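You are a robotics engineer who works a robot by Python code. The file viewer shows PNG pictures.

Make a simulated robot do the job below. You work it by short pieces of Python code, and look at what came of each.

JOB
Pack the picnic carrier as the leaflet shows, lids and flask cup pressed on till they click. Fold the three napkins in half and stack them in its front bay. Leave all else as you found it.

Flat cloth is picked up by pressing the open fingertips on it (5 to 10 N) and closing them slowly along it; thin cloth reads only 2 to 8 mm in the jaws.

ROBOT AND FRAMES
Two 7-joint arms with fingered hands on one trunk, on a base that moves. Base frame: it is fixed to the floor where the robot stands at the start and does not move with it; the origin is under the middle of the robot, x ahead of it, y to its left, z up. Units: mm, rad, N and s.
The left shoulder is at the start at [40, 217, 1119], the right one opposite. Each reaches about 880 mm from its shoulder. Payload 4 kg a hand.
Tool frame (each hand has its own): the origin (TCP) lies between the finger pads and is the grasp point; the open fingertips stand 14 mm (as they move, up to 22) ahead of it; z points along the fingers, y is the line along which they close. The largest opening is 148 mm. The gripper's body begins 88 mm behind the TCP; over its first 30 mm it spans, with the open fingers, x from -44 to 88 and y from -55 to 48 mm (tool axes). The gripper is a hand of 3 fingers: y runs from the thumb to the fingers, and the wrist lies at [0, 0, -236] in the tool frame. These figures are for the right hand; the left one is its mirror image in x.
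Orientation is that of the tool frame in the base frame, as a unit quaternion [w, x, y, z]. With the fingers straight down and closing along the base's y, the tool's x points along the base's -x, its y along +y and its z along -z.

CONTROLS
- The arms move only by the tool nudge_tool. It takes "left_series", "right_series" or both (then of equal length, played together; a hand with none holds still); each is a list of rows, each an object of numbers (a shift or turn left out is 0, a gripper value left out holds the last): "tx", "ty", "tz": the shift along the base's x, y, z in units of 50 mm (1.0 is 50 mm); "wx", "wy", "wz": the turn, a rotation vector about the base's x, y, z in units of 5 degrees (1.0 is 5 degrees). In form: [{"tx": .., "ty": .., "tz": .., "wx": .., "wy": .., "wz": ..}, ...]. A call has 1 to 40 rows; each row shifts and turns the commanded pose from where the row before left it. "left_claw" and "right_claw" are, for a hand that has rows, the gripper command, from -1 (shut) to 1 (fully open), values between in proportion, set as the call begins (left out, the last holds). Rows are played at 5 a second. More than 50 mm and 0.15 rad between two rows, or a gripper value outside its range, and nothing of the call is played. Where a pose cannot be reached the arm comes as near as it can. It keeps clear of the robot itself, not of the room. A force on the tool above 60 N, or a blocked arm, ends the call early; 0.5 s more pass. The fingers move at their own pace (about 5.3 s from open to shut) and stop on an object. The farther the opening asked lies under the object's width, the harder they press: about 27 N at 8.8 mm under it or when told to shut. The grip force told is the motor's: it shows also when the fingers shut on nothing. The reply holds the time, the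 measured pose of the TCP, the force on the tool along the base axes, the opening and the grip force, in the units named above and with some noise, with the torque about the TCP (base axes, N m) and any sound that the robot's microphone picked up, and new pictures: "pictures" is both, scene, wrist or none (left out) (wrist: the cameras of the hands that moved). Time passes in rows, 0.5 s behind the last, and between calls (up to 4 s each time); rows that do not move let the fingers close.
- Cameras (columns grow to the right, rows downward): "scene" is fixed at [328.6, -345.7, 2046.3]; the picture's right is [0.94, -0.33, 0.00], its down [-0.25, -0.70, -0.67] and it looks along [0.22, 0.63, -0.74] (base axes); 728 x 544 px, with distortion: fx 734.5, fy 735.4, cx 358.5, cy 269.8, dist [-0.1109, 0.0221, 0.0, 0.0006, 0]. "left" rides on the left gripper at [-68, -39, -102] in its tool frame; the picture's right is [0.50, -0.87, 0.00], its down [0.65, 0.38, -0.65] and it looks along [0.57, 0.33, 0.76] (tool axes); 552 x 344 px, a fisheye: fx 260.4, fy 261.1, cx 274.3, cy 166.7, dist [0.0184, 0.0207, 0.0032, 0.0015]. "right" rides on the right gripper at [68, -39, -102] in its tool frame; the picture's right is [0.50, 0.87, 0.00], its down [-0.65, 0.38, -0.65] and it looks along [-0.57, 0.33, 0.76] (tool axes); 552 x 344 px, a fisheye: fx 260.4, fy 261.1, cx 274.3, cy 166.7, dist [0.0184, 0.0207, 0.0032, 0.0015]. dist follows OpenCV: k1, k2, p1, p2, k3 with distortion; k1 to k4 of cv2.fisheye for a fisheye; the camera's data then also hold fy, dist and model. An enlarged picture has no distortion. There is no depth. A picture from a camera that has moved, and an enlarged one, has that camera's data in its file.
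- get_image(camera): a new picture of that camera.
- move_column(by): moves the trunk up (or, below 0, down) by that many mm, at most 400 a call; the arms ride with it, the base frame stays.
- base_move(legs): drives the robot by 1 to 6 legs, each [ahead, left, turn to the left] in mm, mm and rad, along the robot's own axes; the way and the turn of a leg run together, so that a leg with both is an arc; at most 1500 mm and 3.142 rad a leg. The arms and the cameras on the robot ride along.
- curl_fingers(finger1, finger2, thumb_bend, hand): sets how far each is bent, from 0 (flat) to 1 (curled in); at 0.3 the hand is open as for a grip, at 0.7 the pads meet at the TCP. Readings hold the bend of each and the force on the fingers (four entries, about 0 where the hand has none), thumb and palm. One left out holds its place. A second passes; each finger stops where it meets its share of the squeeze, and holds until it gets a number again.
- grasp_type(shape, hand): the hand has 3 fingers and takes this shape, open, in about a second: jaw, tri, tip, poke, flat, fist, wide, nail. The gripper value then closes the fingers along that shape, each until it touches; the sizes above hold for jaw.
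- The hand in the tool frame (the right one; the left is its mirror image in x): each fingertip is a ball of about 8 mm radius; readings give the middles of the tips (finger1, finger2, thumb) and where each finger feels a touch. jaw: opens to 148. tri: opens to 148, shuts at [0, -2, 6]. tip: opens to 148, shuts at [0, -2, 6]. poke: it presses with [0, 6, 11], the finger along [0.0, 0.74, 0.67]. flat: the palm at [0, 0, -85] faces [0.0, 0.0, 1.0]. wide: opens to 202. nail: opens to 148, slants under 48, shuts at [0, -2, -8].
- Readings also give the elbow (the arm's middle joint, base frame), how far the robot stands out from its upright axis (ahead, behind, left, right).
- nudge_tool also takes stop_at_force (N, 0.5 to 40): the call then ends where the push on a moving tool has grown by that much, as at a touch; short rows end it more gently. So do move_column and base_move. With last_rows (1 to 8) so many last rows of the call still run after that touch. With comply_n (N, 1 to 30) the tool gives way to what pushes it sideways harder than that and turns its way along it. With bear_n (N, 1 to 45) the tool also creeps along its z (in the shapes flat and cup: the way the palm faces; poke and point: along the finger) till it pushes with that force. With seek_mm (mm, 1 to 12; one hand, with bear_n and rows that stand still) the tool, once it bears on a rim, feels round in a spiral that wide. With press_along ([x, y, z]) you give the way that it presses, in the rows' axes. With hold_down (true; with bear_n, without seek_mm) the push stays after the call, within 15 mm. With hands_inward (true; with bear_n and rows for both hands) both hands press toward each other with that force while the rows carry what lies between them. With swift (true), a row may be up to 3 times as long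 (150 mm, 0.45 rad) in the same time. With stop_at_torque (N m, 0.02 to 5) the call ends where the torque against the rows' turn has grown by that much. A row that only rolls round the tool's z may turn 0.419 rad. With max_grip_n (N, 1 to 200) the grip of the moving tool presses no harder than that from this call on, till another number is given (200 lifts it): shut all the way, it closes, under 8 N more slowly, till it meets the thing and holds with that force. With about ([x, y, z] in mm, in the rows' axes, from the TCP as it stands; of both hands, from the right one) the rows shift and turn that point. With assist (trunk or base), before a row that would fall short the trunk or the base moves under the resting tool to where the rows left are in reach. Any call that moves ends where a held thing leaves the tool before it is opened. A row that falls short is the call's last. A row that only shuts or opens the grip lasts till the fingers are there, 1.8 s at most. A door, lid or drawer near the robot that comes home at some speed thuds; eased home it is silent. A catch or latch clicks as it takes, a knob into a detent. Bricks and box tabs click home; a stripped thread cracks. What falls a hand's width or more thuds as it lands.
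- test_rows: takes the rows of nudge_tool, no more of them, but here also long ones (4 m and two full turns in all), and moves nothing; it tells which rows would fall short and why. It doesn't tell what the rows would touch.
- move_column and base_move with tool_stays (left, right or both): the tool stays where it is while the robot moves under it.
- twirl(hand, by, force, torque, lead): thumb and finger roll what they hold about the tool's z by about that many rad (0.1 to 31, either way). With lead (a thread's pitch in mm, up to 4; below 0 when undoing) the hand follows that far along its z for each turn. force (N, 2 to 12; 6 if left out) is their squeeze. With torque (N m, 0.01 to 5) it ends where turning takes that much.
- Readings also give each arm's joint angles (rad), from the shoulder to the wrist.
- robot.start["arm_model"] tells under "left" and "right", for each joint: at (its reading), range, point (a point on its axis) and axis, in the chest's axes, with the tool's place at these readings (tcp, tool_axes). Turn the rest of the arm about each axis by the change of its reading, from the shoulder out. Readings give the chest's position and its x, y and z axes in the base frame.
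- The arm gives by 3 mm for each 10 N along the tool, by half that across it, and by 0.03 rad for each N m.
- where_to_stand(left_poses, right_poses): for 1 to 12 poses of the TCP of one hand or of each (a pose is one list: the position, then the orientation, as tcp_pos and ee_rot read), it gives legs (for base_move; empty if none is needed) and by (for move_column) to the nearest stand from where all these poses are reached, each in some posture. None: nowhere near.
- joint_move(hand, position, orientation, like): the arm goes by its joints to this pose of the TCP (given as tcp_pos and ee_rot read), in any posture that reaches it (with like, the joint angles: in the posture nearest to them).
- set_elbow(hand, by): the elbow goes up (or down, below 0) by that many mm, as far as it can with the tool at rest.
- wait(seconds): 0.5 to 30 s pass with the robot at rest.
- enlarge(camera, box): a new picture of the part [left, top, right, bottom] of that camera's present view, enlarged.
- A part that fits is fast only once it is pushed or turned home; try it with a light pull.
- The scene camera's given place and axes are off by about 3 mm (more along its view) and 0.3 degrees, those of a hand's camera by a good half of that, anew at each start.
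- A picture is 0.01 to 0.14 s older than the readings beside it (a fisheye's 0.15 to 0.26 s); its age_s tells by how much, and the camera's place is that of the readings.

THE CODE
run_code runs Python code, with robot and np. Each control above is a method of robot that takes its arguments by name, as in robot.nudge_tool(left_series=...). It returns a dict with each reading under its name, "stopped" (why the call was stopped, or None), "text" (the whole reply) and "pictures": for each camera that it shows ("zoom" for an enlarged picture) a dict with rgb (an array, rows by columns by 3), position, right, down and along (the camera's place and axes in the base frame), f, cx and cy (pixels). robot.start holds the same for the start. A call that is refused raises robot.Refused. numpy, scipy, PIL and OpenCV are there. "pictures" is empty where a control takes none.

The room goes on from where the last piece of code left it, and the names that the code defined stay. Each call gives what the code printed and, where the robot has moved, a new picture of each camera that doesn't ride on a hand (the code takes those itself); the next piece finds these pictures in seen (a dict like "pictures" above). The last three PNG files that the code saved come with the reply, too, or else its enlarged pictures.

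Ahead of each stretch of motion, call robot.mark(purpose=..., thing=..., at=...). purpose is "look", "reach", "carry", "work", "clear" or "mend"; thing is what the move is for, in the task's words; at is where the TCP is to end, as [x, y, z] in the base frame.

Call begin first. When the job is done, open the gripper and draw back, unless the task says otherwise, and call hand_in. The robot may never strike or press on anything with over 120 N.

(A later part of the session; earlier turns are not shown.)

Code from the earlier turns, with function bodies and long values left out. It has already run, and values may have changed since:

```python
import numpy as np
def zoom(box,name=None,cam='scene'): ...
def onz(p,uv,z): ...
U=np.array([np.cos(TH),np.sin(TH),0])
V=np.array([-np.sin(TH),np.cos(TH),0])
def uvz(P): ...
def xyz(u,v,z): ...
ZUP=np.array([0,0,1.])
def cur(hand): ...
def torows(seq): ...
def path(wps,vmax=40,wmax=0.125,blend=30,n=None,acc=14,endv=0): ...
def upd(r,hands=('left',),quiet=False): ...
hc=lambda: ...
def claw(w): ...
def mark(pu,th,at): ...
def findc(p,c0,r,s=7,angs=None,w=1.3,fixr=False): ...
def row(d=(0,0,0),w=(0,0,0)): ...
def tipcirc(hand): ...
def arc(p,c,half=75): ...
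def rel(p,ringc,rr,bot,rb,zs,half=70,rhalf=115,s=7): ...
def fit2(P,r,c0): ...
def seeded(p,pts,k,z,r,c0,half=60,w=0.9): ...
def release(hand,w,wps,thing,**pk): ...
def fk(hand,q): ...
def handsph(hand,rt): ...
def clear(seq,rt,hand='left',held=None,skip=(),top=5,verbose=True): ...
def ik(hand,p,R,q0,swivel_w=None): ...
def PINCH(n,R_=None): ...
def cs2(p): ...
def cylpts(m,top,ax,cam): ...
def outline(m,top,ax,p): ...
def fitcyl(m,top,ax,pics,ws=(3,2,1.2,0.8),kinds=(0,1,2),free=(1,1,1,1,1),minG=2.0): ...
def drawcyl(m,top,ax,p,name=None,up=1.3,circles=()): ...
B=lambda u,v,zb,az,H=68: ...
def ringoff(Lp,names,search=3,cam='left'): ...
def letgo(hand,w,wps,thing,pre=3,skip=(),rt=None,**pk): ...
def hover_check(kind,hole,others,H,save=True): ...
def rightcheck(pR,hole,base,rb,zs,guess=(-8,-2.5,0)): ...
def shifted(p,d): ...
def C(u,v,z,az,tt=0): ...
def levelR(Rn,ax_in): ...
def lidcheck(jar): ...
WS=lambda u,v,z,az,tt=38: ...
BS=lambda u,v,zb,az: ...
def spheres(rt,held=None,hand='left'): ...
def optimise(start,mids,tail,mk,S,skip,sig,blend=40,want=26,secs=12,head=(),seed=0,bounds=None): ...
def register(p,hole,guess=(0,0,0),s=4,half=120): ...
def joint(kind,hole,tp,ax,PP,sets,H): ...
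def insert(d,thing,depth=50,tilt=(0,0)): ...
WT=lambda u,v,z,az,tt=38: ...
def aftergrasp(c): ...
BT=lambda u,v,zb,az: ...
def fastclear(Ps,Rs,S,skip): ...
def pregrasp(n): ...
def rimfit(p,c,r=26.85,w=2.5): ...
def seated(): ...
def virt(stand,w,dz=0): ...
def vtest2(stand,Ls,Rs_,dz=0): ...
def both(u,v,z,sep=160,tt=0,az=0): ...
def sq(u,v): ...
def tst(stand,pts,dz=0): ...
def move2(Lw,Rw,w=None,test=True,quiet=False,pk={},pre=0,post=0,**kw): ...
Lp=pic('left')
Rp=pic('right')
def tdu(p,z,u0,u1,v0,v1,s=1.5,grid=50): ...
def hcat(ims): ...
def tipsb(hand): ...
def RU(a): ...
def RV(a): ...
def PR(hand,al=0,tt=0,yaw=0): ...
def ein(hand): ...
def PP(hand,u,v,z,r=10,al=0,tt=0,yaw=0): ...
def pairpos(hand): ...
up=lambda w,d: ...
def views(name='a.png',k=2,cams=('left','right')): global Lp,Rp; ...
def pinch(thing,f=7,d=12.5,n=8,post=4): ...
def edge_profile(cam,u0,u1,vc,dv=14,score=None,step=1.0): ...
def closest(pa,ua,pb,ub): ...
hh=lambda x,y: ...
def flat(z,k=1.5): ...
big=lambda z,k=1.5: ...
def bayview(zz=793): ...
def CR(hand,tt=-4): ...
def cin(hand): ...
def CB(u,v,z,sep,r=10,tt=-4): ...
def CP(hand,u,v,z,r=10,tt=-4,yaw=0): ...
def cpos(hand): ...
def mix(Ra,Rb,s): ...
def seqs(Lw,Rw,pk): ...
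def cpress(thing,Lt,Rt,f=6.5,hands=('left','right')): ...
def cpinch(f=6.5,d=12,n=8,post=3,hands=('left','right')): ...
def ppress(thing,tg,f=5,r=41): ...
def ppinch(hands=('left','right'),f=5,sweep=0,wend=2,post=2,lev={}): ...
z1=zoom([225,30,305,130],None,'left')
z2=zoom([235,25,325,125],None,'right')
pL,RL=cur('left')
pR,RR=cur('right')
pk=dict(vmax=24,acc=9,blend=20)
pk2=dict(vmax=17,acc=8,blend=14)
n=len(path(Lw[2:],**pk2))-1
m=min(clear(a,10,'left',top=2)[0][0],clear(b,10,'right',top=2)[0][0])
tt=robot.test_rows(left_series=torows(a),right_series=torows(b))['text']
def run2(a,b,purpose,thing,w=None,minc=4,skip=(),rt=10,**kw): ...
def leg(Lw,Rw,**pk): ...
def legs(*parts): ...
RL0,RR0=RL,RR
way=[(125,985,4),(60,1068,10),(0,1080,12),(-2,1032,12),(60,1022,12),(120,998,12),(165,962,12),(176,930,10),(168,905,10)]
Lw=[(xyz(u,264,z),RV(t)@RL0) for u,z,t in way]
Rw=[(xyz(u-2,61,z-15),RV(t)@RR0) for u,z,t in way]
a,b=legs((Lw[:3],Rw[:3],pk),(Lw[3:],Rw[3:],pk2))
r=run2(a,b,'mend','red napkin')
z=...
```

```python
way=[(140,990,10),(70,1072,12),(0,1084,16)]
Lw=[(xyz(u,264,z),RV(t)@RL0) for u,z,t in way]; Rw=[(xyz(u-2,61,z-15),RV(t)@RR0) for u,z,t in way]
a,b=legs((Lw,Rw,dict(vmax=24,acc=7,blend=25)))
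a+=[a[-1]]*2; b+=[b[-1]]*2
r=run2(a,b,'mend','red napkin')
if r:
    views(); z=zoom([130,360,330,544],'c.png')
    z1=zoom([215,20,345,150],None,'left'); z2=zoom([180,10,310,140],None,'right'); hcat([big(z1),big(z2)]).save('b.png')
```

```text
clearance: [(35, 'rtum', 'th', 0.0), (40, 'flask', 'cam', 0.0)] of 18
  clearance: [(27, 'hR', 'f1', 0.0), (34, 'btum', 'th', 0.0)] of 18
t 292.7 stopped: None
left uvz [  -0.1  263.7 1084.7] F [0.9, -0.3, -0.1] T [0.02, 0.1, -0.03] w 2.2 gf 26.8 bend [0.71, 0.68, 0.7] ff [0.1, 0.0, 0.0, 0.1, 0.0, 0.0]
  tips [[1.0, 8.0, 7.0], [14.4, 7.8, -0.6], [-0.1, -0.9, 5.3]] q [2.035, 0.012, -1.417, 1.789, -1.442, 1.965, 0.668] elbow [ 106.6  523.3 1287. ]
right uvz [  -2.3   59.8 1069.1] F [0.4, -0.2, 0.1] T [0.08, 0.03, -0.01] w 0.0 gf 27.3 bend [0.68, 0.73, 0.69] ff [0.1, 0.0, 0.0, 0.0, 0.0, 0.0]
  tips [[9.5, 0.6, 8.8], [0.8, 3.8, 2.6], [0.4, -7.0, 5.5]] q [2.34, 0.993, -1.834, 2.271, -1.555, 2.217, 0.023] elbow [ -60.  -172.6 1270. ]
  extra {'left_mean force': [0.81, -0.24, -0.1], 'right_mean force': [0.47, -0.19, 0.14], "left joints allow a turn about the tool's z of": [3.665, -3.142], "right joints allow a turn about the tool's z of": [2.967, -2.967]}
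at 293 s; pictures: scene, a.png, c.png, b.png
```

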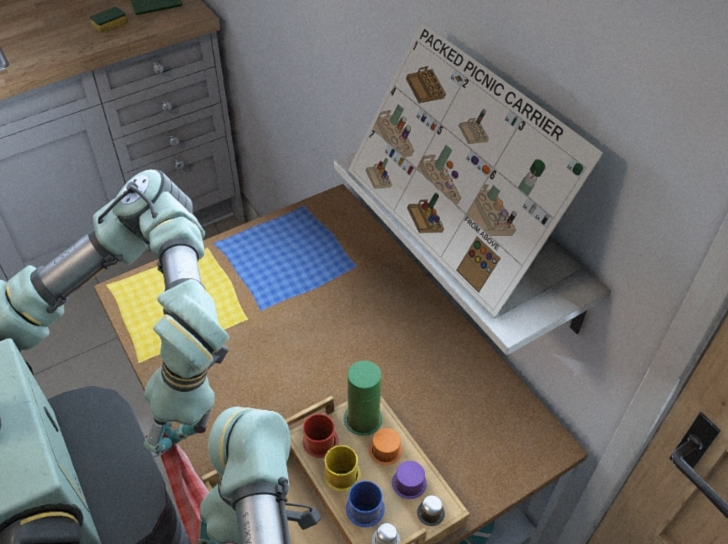

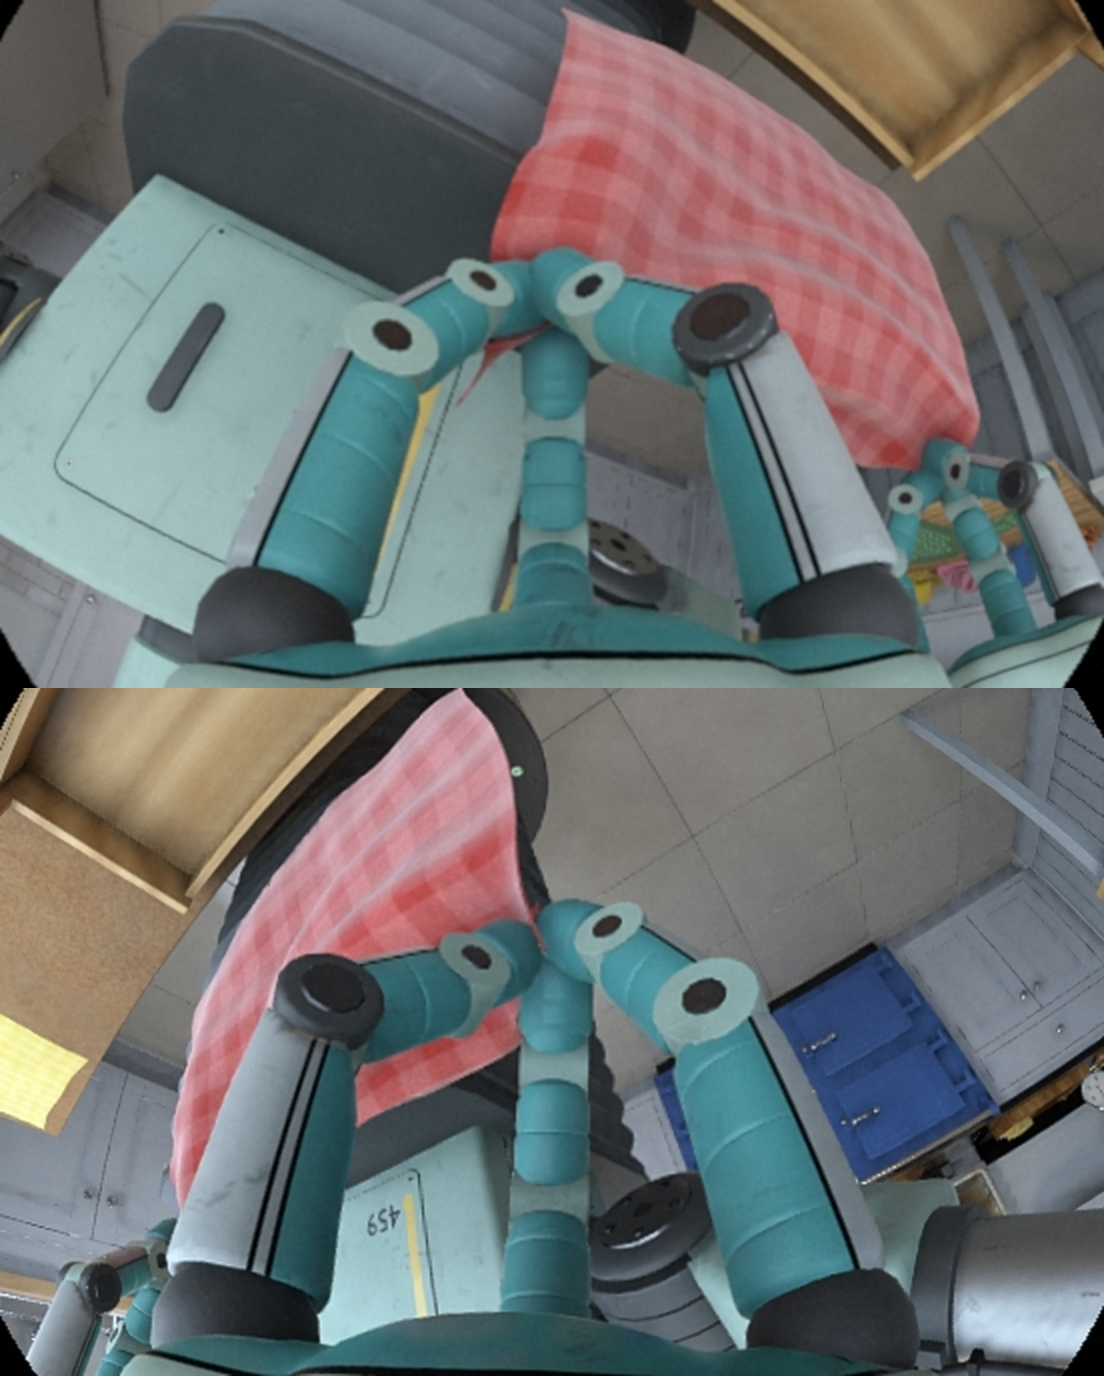

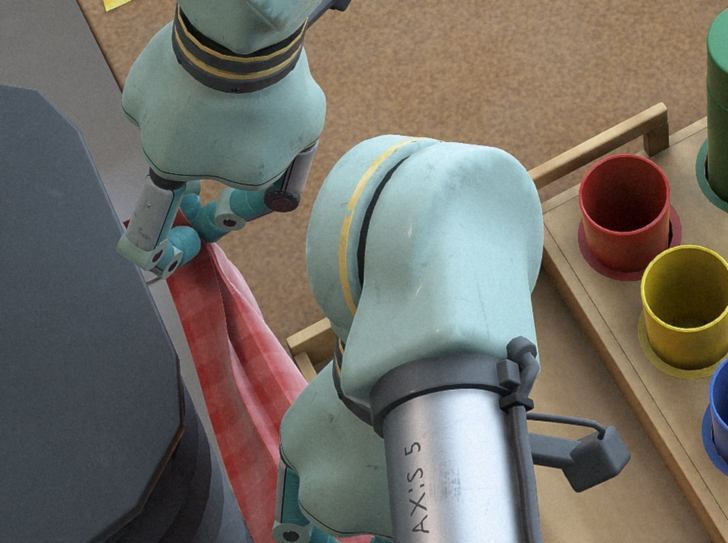

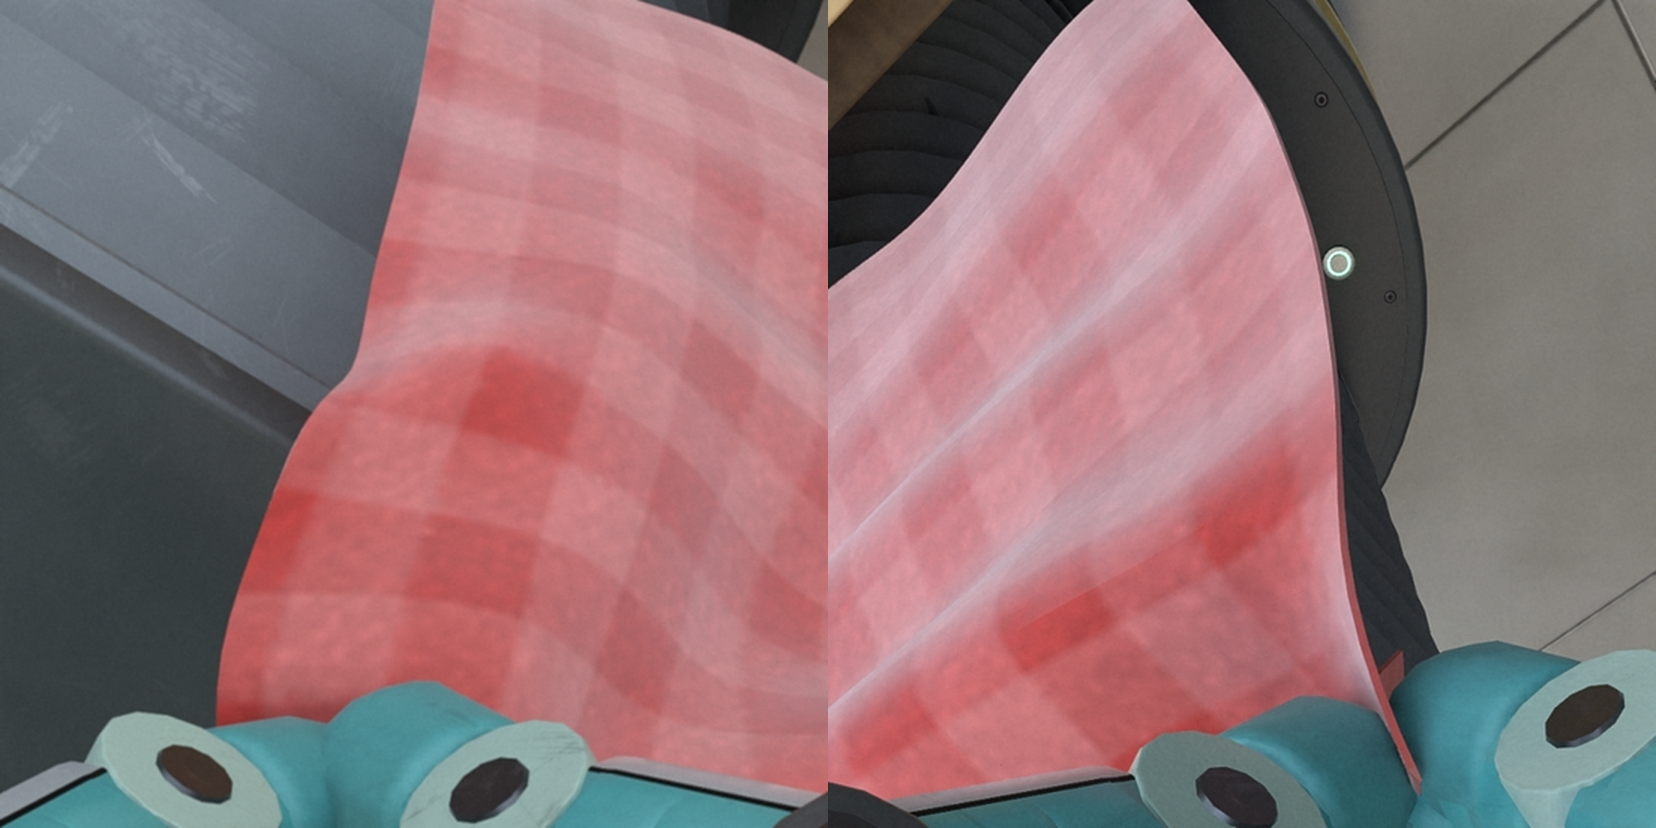

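```python
print('bottom left',closest(Lp,hh(563,8),Rp,hh(191,345)))
print('bottom right',closest(Lp,hh(884,189),Rp,hh(464,-1)))
for zz in (900,880,860,840): print(zz,np.round(uvz(onz(Lp,np.array([hh(563,8)]),zz))),np.round(uvz(onz(Rp,np.array([hh(464,-1)]),zz))))
z3=zoom([70,100,170,250],None,'right'); z4=zoom([400,50,500,170],None,'left'); hcat([big(z3),big(z4)]).save('b.png')
```

```text
bottom left (array([  6.9, 294.5, 942.2]), np.float64(8.7))
bottom right (array([ 12.8,  50.4, 859.6]), np.float64(2.7))
900 [ -4. 295. 900.] [ 22.  47. 900.]
880 [-11. 295. 880.] [ 17.  48. 880.]
860 [-19. 295. 860.] [ 12.  50. 860.]
840 [-26. 295. 840.] [  6.  52. 840.]
at 293 s; pictures: b.png
```

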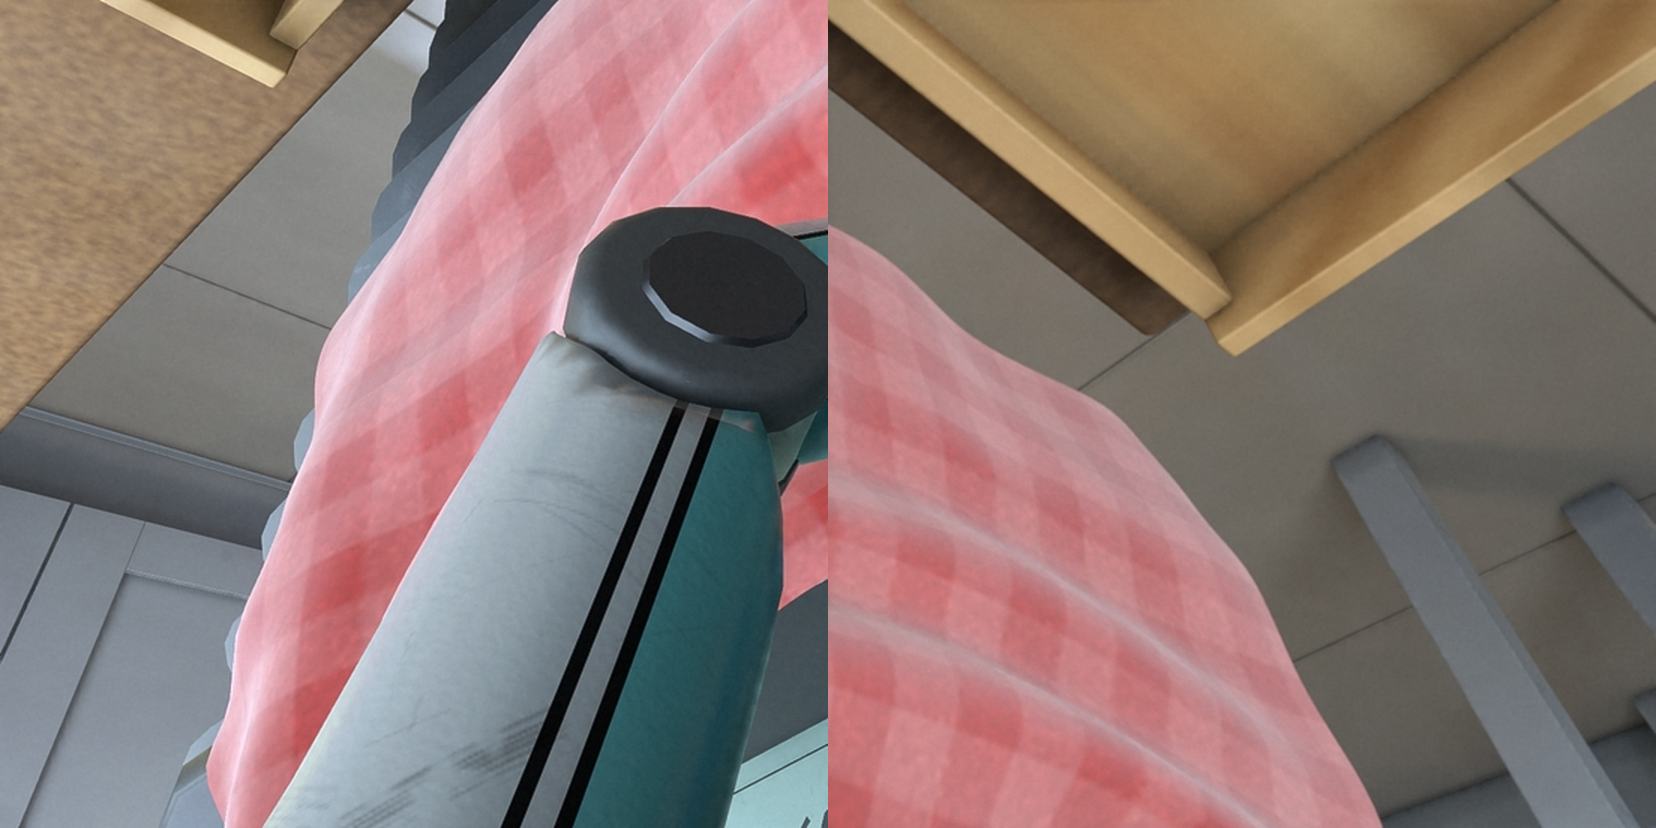

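```python
way=[(2,1005,18),(14,965,20),(45,925,18),(90,897,14),(140,885,10),(166,888,10)]
Lw=[(xyz(u,260,z),RV(t)@RL0) for u,z,t in way]; Rw=[(xyz(u-4,57,z-12),RV(t)@RR0) for u,z,t in way]
a,b=legs((Lw,Rw,dict(vmax=15,acc=7,blend=16)))
r=run2(a,b,'carry','red napkin')
if r: z=bayview(791)
```

```text
clearance: [(28, 'rtum', 'th', 23.0), (36, 'flask', 'cam', 23.0)] of 23
  clearance: [(19, 'hR', 'f1', 23.0), (28, 'btum', 'th', 23.0)] of 23
t 298.1 stopped: None
left uvz [166.1 260.3 887.3] F [0.6, -0.6, -0.1] T [0.07, 0.07, -0.03] w 2.2 gf 26.6 bend [0.71, 0.68, 0.7] ff [0.1, 0.1, 0.0, 0.0, 0.0, 0.0]
  tips [[1.0, 8.0, 7.0], [14.4, 7.8, -0.6], [-0.1, -0.9, 5.3]] q [1.752, -0.017, -1.822, 1.473, -1.717, 1.717, 0.368] elbow [ 142.3  513.1 1179. ]
right uvz [162.3  57.8 876.2] F [0.0, -0.2, 0.0] T [0.04, 0.0, -0.01] w 0.0 gf 26.6 bend [0.68, 0.73, 0.7] ff [0.0, 0.0, 0.1, 0.0, 0.1, 0.0]
  tips [[9.5, 0.6, 8.8], [0.8, 3.8, 2.6], [0.4, -7.0, 5.5]] q [1.85, 0.845, -1.998, 1.927, -1.897, 1.745, 0.019] elbow [  30.4 -138.6 1181. ]
  extra {"left joints allow a turn about the tool's z of": [3.316, -3.142], "right joints allow a turn about the tool's z of": [3.491, -2.967]}
at 298 s; pictures: scene, a.png, b.png, c.png
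```

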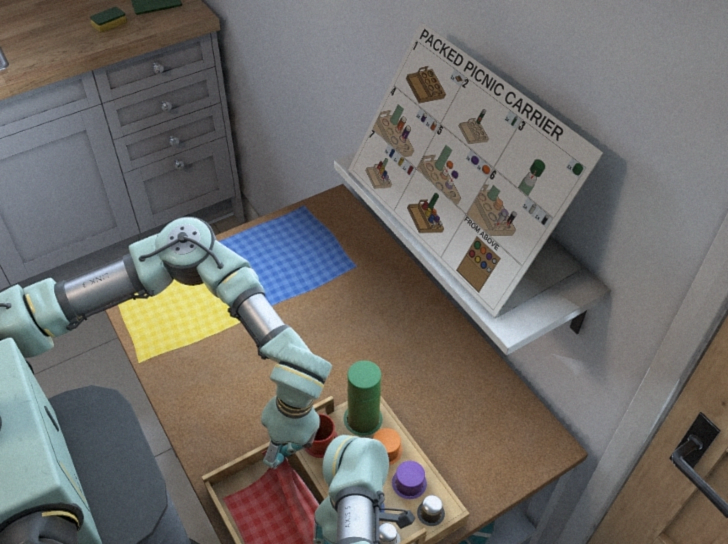

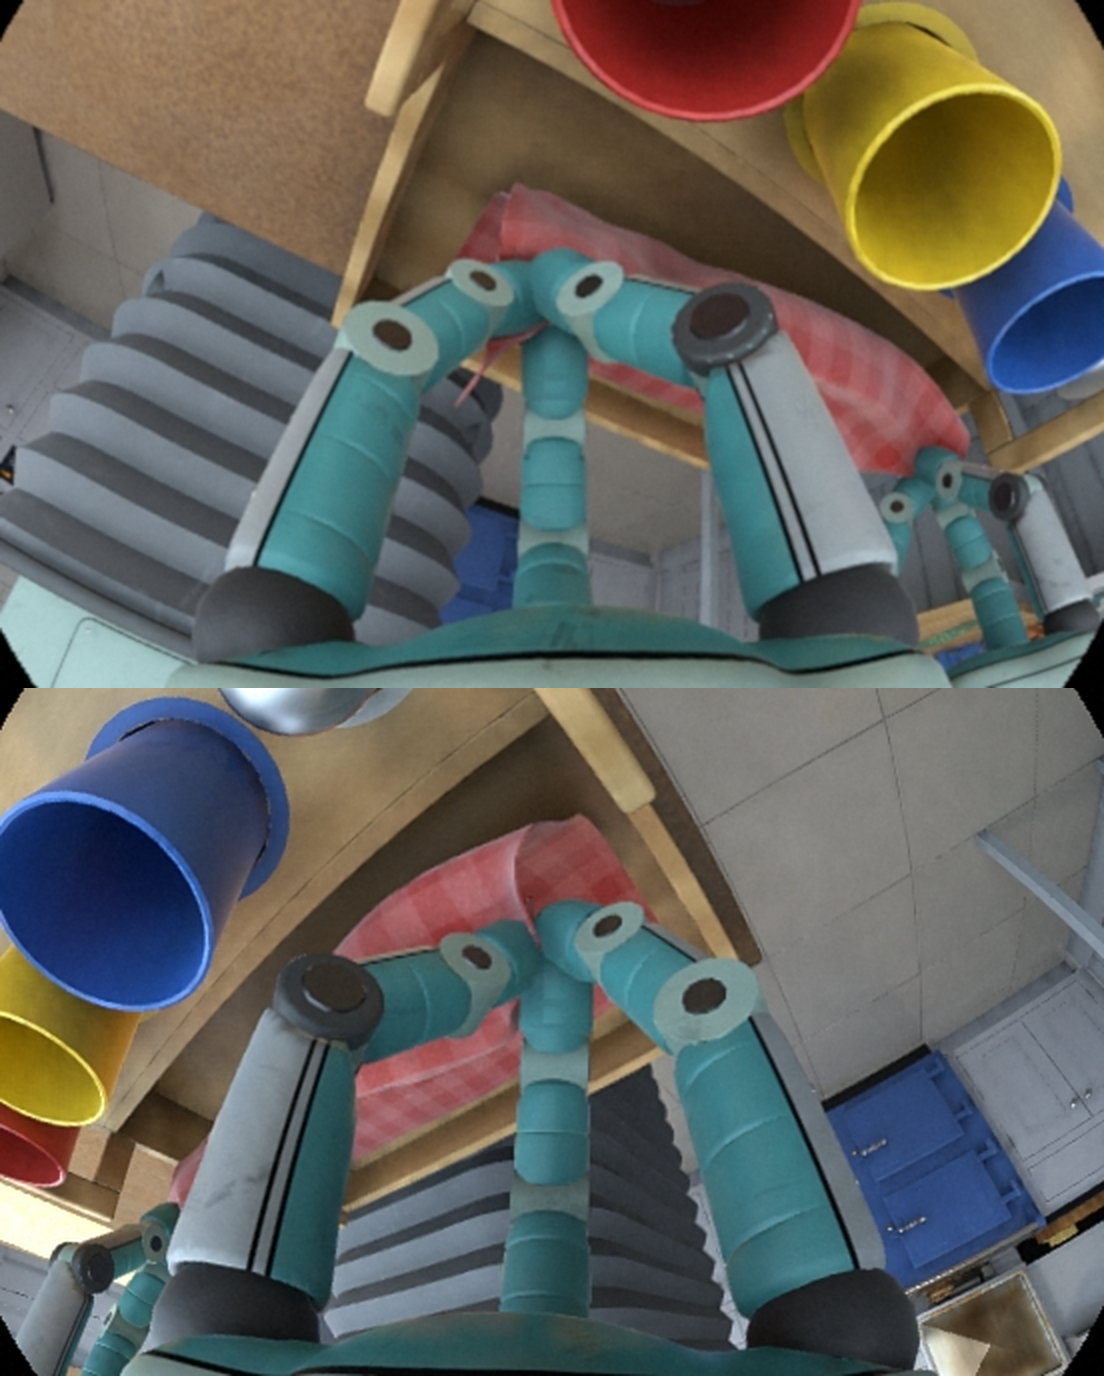

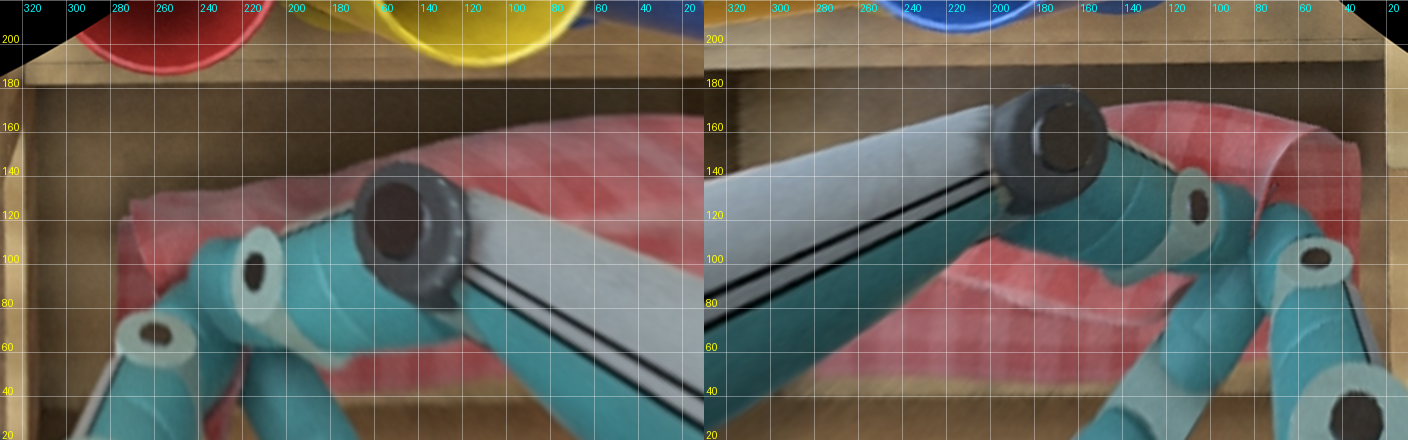

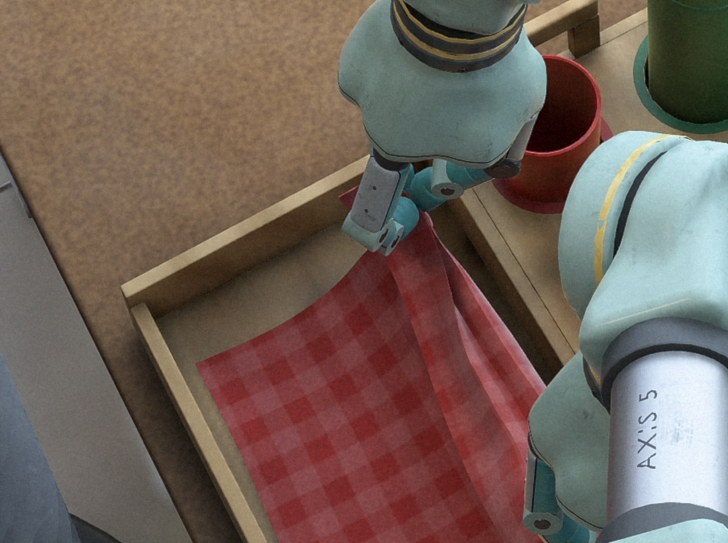

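```python
way=[(167,868,10),(150,855,10),(116,846,10),(86,834,10)]
Lw=[(xyz(u,258,z),RV(t)@RL0) for u,z,t in way]; Rw=[(xyz(u-2-(6 if u>160 else 0),56,z-(4 if u>100 else 0)),RV(t)@RR0) for u,z,t in way]
a,b=legs((Lw,Rw,dict(vmax=12,acc=7,blend=10)))
r=run2(a,b,'work','red napkin',minc=3)
if r: z=bayview(793)
```

```text
clearance: [(20, 'rtum', 'th', 2.0), (20, 'ytum', 'th', 3.0)] of 11
  clearance: [(9, 'wR', 'f1', 11.0), (16, 'hR', 'f1', 2.0)] of 11
t 300.7 stopped: None
left uvz [ 85.9 258.  834.5] F [0.9, -0.4, 0.0] T [0.06, 0.13, -0.01] w 2.2 gf 26.7 bend [0.71, 0.68, 0.7] ff [0.0, 0.0, 0.1, 0.0, 0.0, 0.0]
  tips [[1.0, 8.0, 7.0], [14.4, 7.8, -0.6], [-0.1, -0.9, 5.3]] q [1.656, -0.023, -1.827, 1.752, -1.824, 1.606, 0.717] elbow [ 145.8  510.3 1142. ]
right uvz [ 83.7  55.9 833.8] F [0.5, -0.1, 0.1] T [0.03, 0.07, 0.01] w 0.0 gf 27.0 bend [0.68, 0.73, 0.7] ff [0.0, 0.0, 0.0, 0.0, 0.1, 0.0]
  tips [[9.5, 0.6, 8.8], [0.8, 3.8, 2.6], [0.4, -7.0, 5.5]] q [1.791, 0.949, -2.047, 2.217, -2.005, 1.658, 0.262] elbow [   5.9 -164.3 1156. ]
  extra {"left joints allow a turn about the tool's z of": [3.665, -2.793], "right joints allow a turn about the tool's z of": [3.316, -3.316]}
at 301 s; pictures: scene, a.png, b.png, c.png
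```

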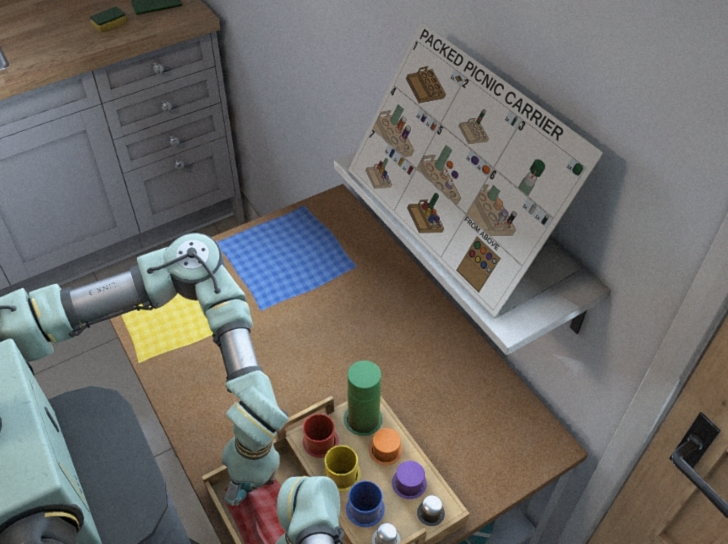

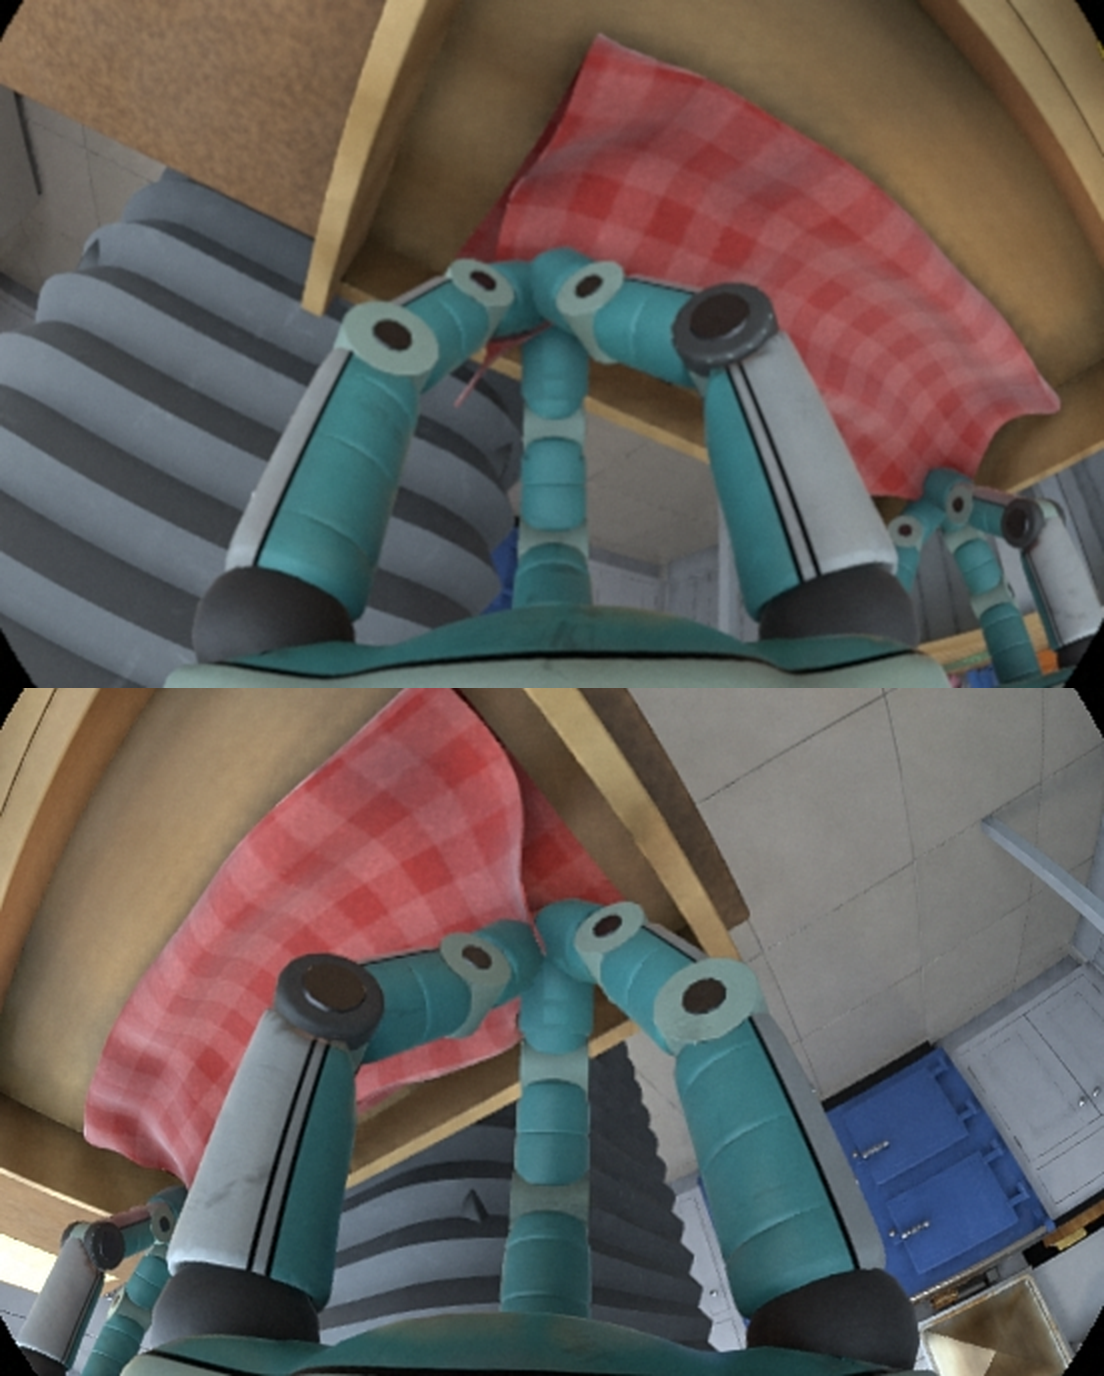

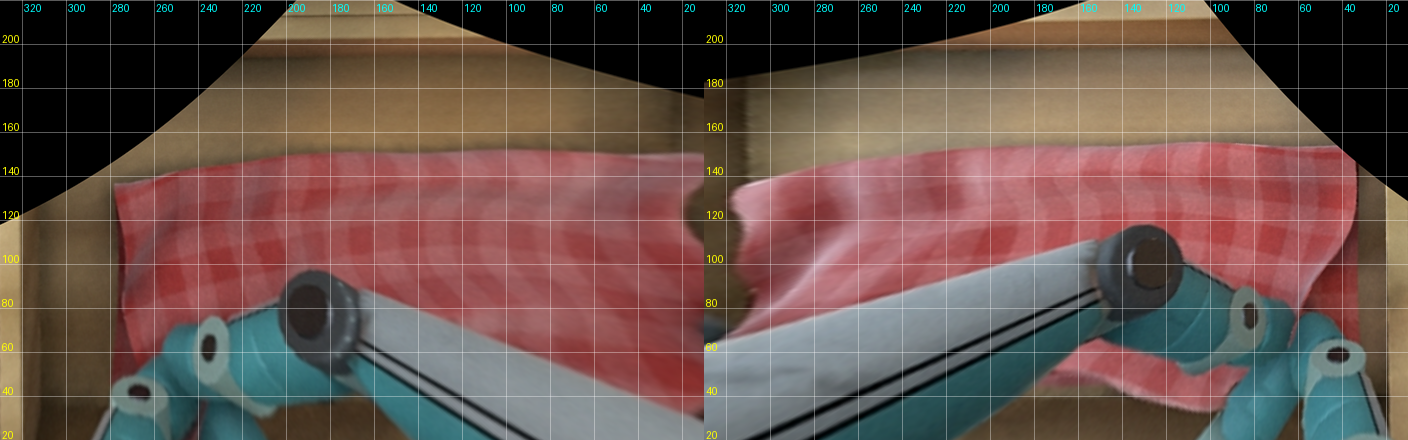

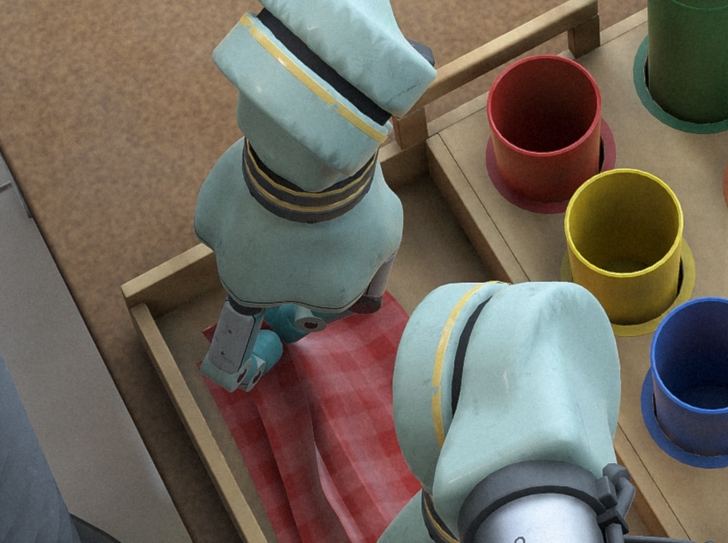

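```python
pL,RL=cur('left'); pR,RR=cur('right')
a,b=legs(([(xyz(82,259,824),RL)],[(xyz(81,57,829),RR)],dict(vmax=6)))
r=run2(a,b,'carry','red napkin',minc=2)
a,b=legs(([(xyz(84,259,828),RL)],[(xyz(82,63,833),RR)],dict(vmax=2.2,acc=3)),([(xyz(86,259,925),RL)],[(xyz(84,66,925),RR)],dict(vmax=24,acc=7)))
print(len(a))
r=run2(a,b,'clear','red napkin',w=30,rt=14,minc=0)
if r: z=bayview(795)
```

```text
clearance: [(16, 'wF', 'f2', 2.0), (18, 'floor', 'th', 2.0)] of 2
  clearance: [(8, 'wR', 'f1', 2.0), (18, 'wF', 'f2', 2.0)] of 2
t 301.8 stopped: None
left uvz [ 81.7 259.  823.7] F [0.3, 0.0, 0.1] T [-0.03, 0.02, 0.01] w 2.2 gf 27.1 bend [0.71, 0.68, 0.7] ff [0.0, 0.1, 0.0, 0.1, 0.0, 0.0]
  tips [[1.0, 8.0, 7.0], [14.4, 7.8, -0.6], [-0.1, -0.9, 5.3]] q [1.635, -0.024, -1.841, 1.763, -1.843, 1.592, 0.738] elbow [ 145.8  510.3 1134. ]
right uvz [ 81.2  56.6 829.5] F [0.4, -0.3, 0.3] T [0.09, 0.05, 0.0] w 0.0 gf 27.1 bend [0.68, 0.73, 0.7] ff [0.0, 0.1, 0.0, 0.0, 0.0, 0.1]
  tips [[9.5, 0.6, 8.8], [0.8, 3.8, 2.6], [0.4, -7.0, 5.5]] q [1.78, 0.949, -2.049, 2.222, -2.016, 1.651, 0.274] elbow [   6.9 -164.5 1153. ]
  extra {"left joints allow a turn about the tool's z of": [3.665, -2.793], "right joints allow a turn about the tool's z of": [3.316, -3.316]}
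13
  clearance: [(13, 'wF', 'f2', 0.0), (16, 'wL', 'f1', 0.0)] of 12
  clearance: [(5, 'wR', 'f1', 0.0), (15, 'wF', 'f2', 0.0)] of 12
t 304.6 stopped: None
left uvz [ 86.5 258.7 925.1] F [0.5, -0.5, -0.3] T [0.06, 0.08, -0.02] w 30.5 gf 0.0 bend [0.62, 0.62, 0.62] ff [0.0, 0.0, 0.0, 0.0, 0.1, 0.0]
  tips [[-19.8, 10.4, 6.5], [19.9, 10.3, 5.8], [-0.3, -24.1, 5.2]] q [1.805, 0.0, -1.705, 1.758, -1.717, 1.742, 0.642] elbow [ 138.4  518.9 1200. ]
right uvz [ 84.5  66.5 924.8] F [0.2, -0.2, 0.0] T [0.04, 0.02, -0.02] w 31.4 gf 0.0 bend [0.62, 0.62, 0.62] ff [0.1, 0.1, 0.0, 0.0, 0.0, 0.0]
  tips [[19.9, 10.0, 5.6], [-19.9, 10.5, 5.9], [0.2, -23.5, 5.8]] q [1.981, 0.937, -1.957, 2.224, -1.852, 1.838, 0.176] elbow [  -2.7 -161.6 1204. ]
  extra {"left joints allow a turn about the tool's z of": [3.491, -2.443], "right joints allow a turn about the tool's z of": [3.316, -3.142]}
at 305 s; pictures: scene, a.png, b.png, c.png
```

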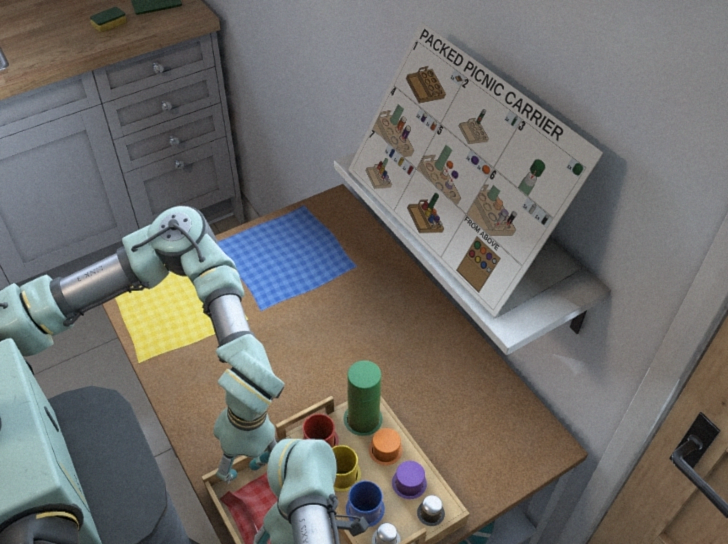

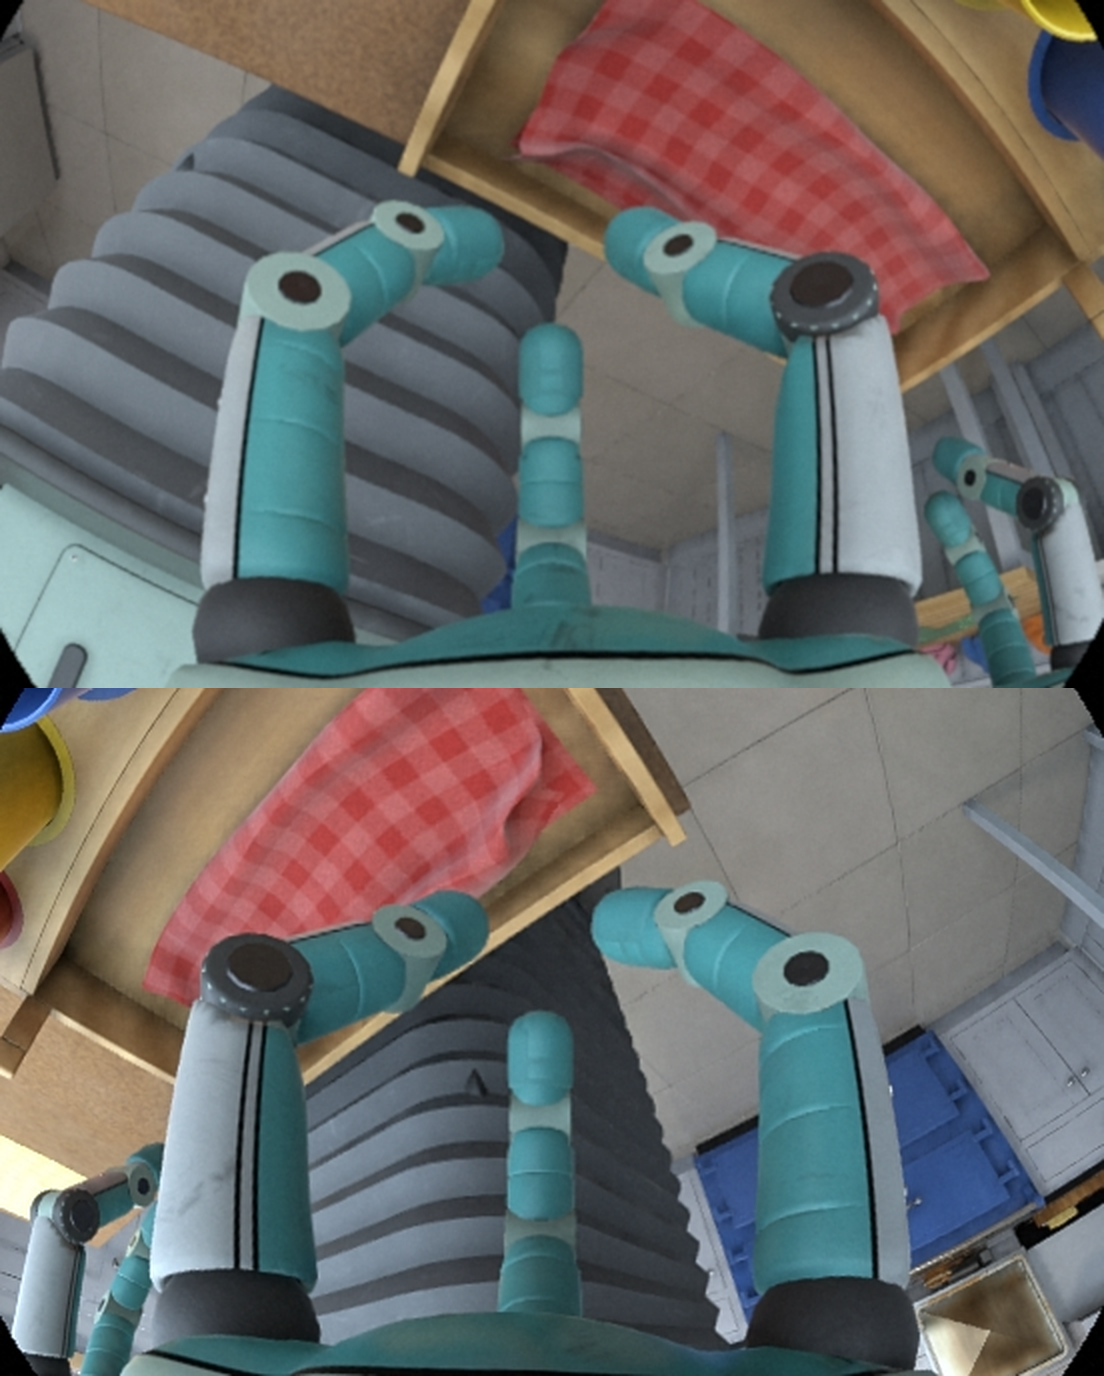

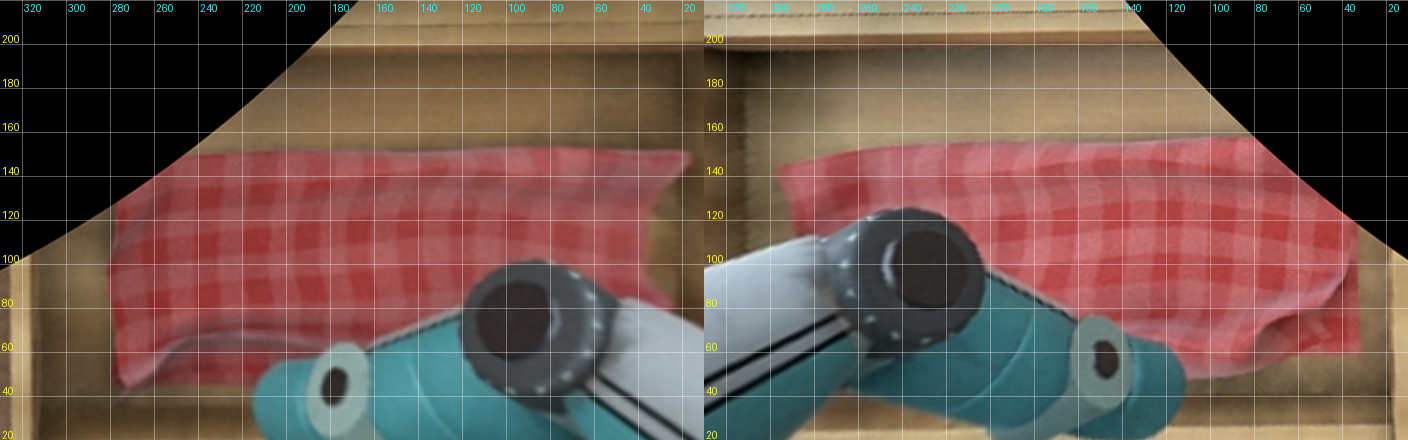

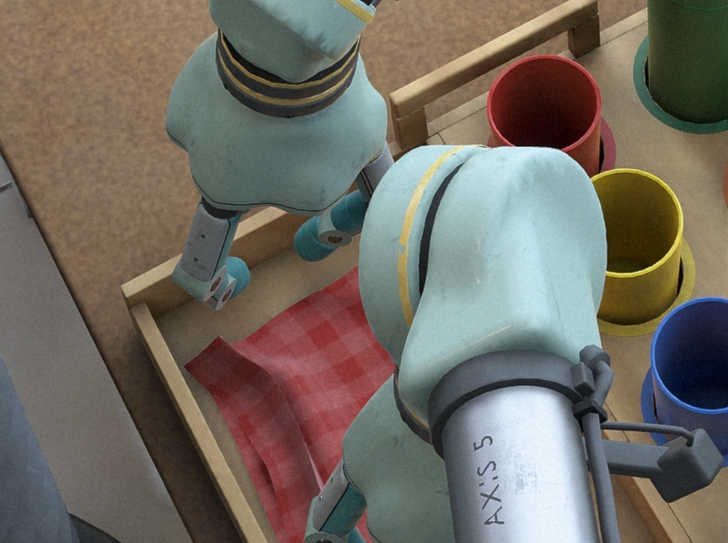

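```python
z1=zoom([245,20,365,120],None,'left'); z2=zoom([215,0,315,110],None,'right'); hcat([big(z1),big(z2)]).save('a.png')
z3=zoom([410,90,510,190],None,'left'); z4=zoom([60,95,140,175],None,'right'); hcat([big(z3),big(z4)]).save('b.png')
print('fold left end',uvz(onz(Rp,np.array([hh(142,299)]),815)),'fold right end',uvz(onz(Lp,np.array([hh(989,273)]),815)))
print('top left corner',closest(Lp,hh(510,157),cs2(z),(185,366)))
```

```text
fold left end [145.6 271.9 815. ] fold right end [152.8  42.7 815. ]
top left corner (array([ 39.5, 276.6, 797.1]), np.float64(2.3))
at 305 s; pictures: a.png, b.png
```

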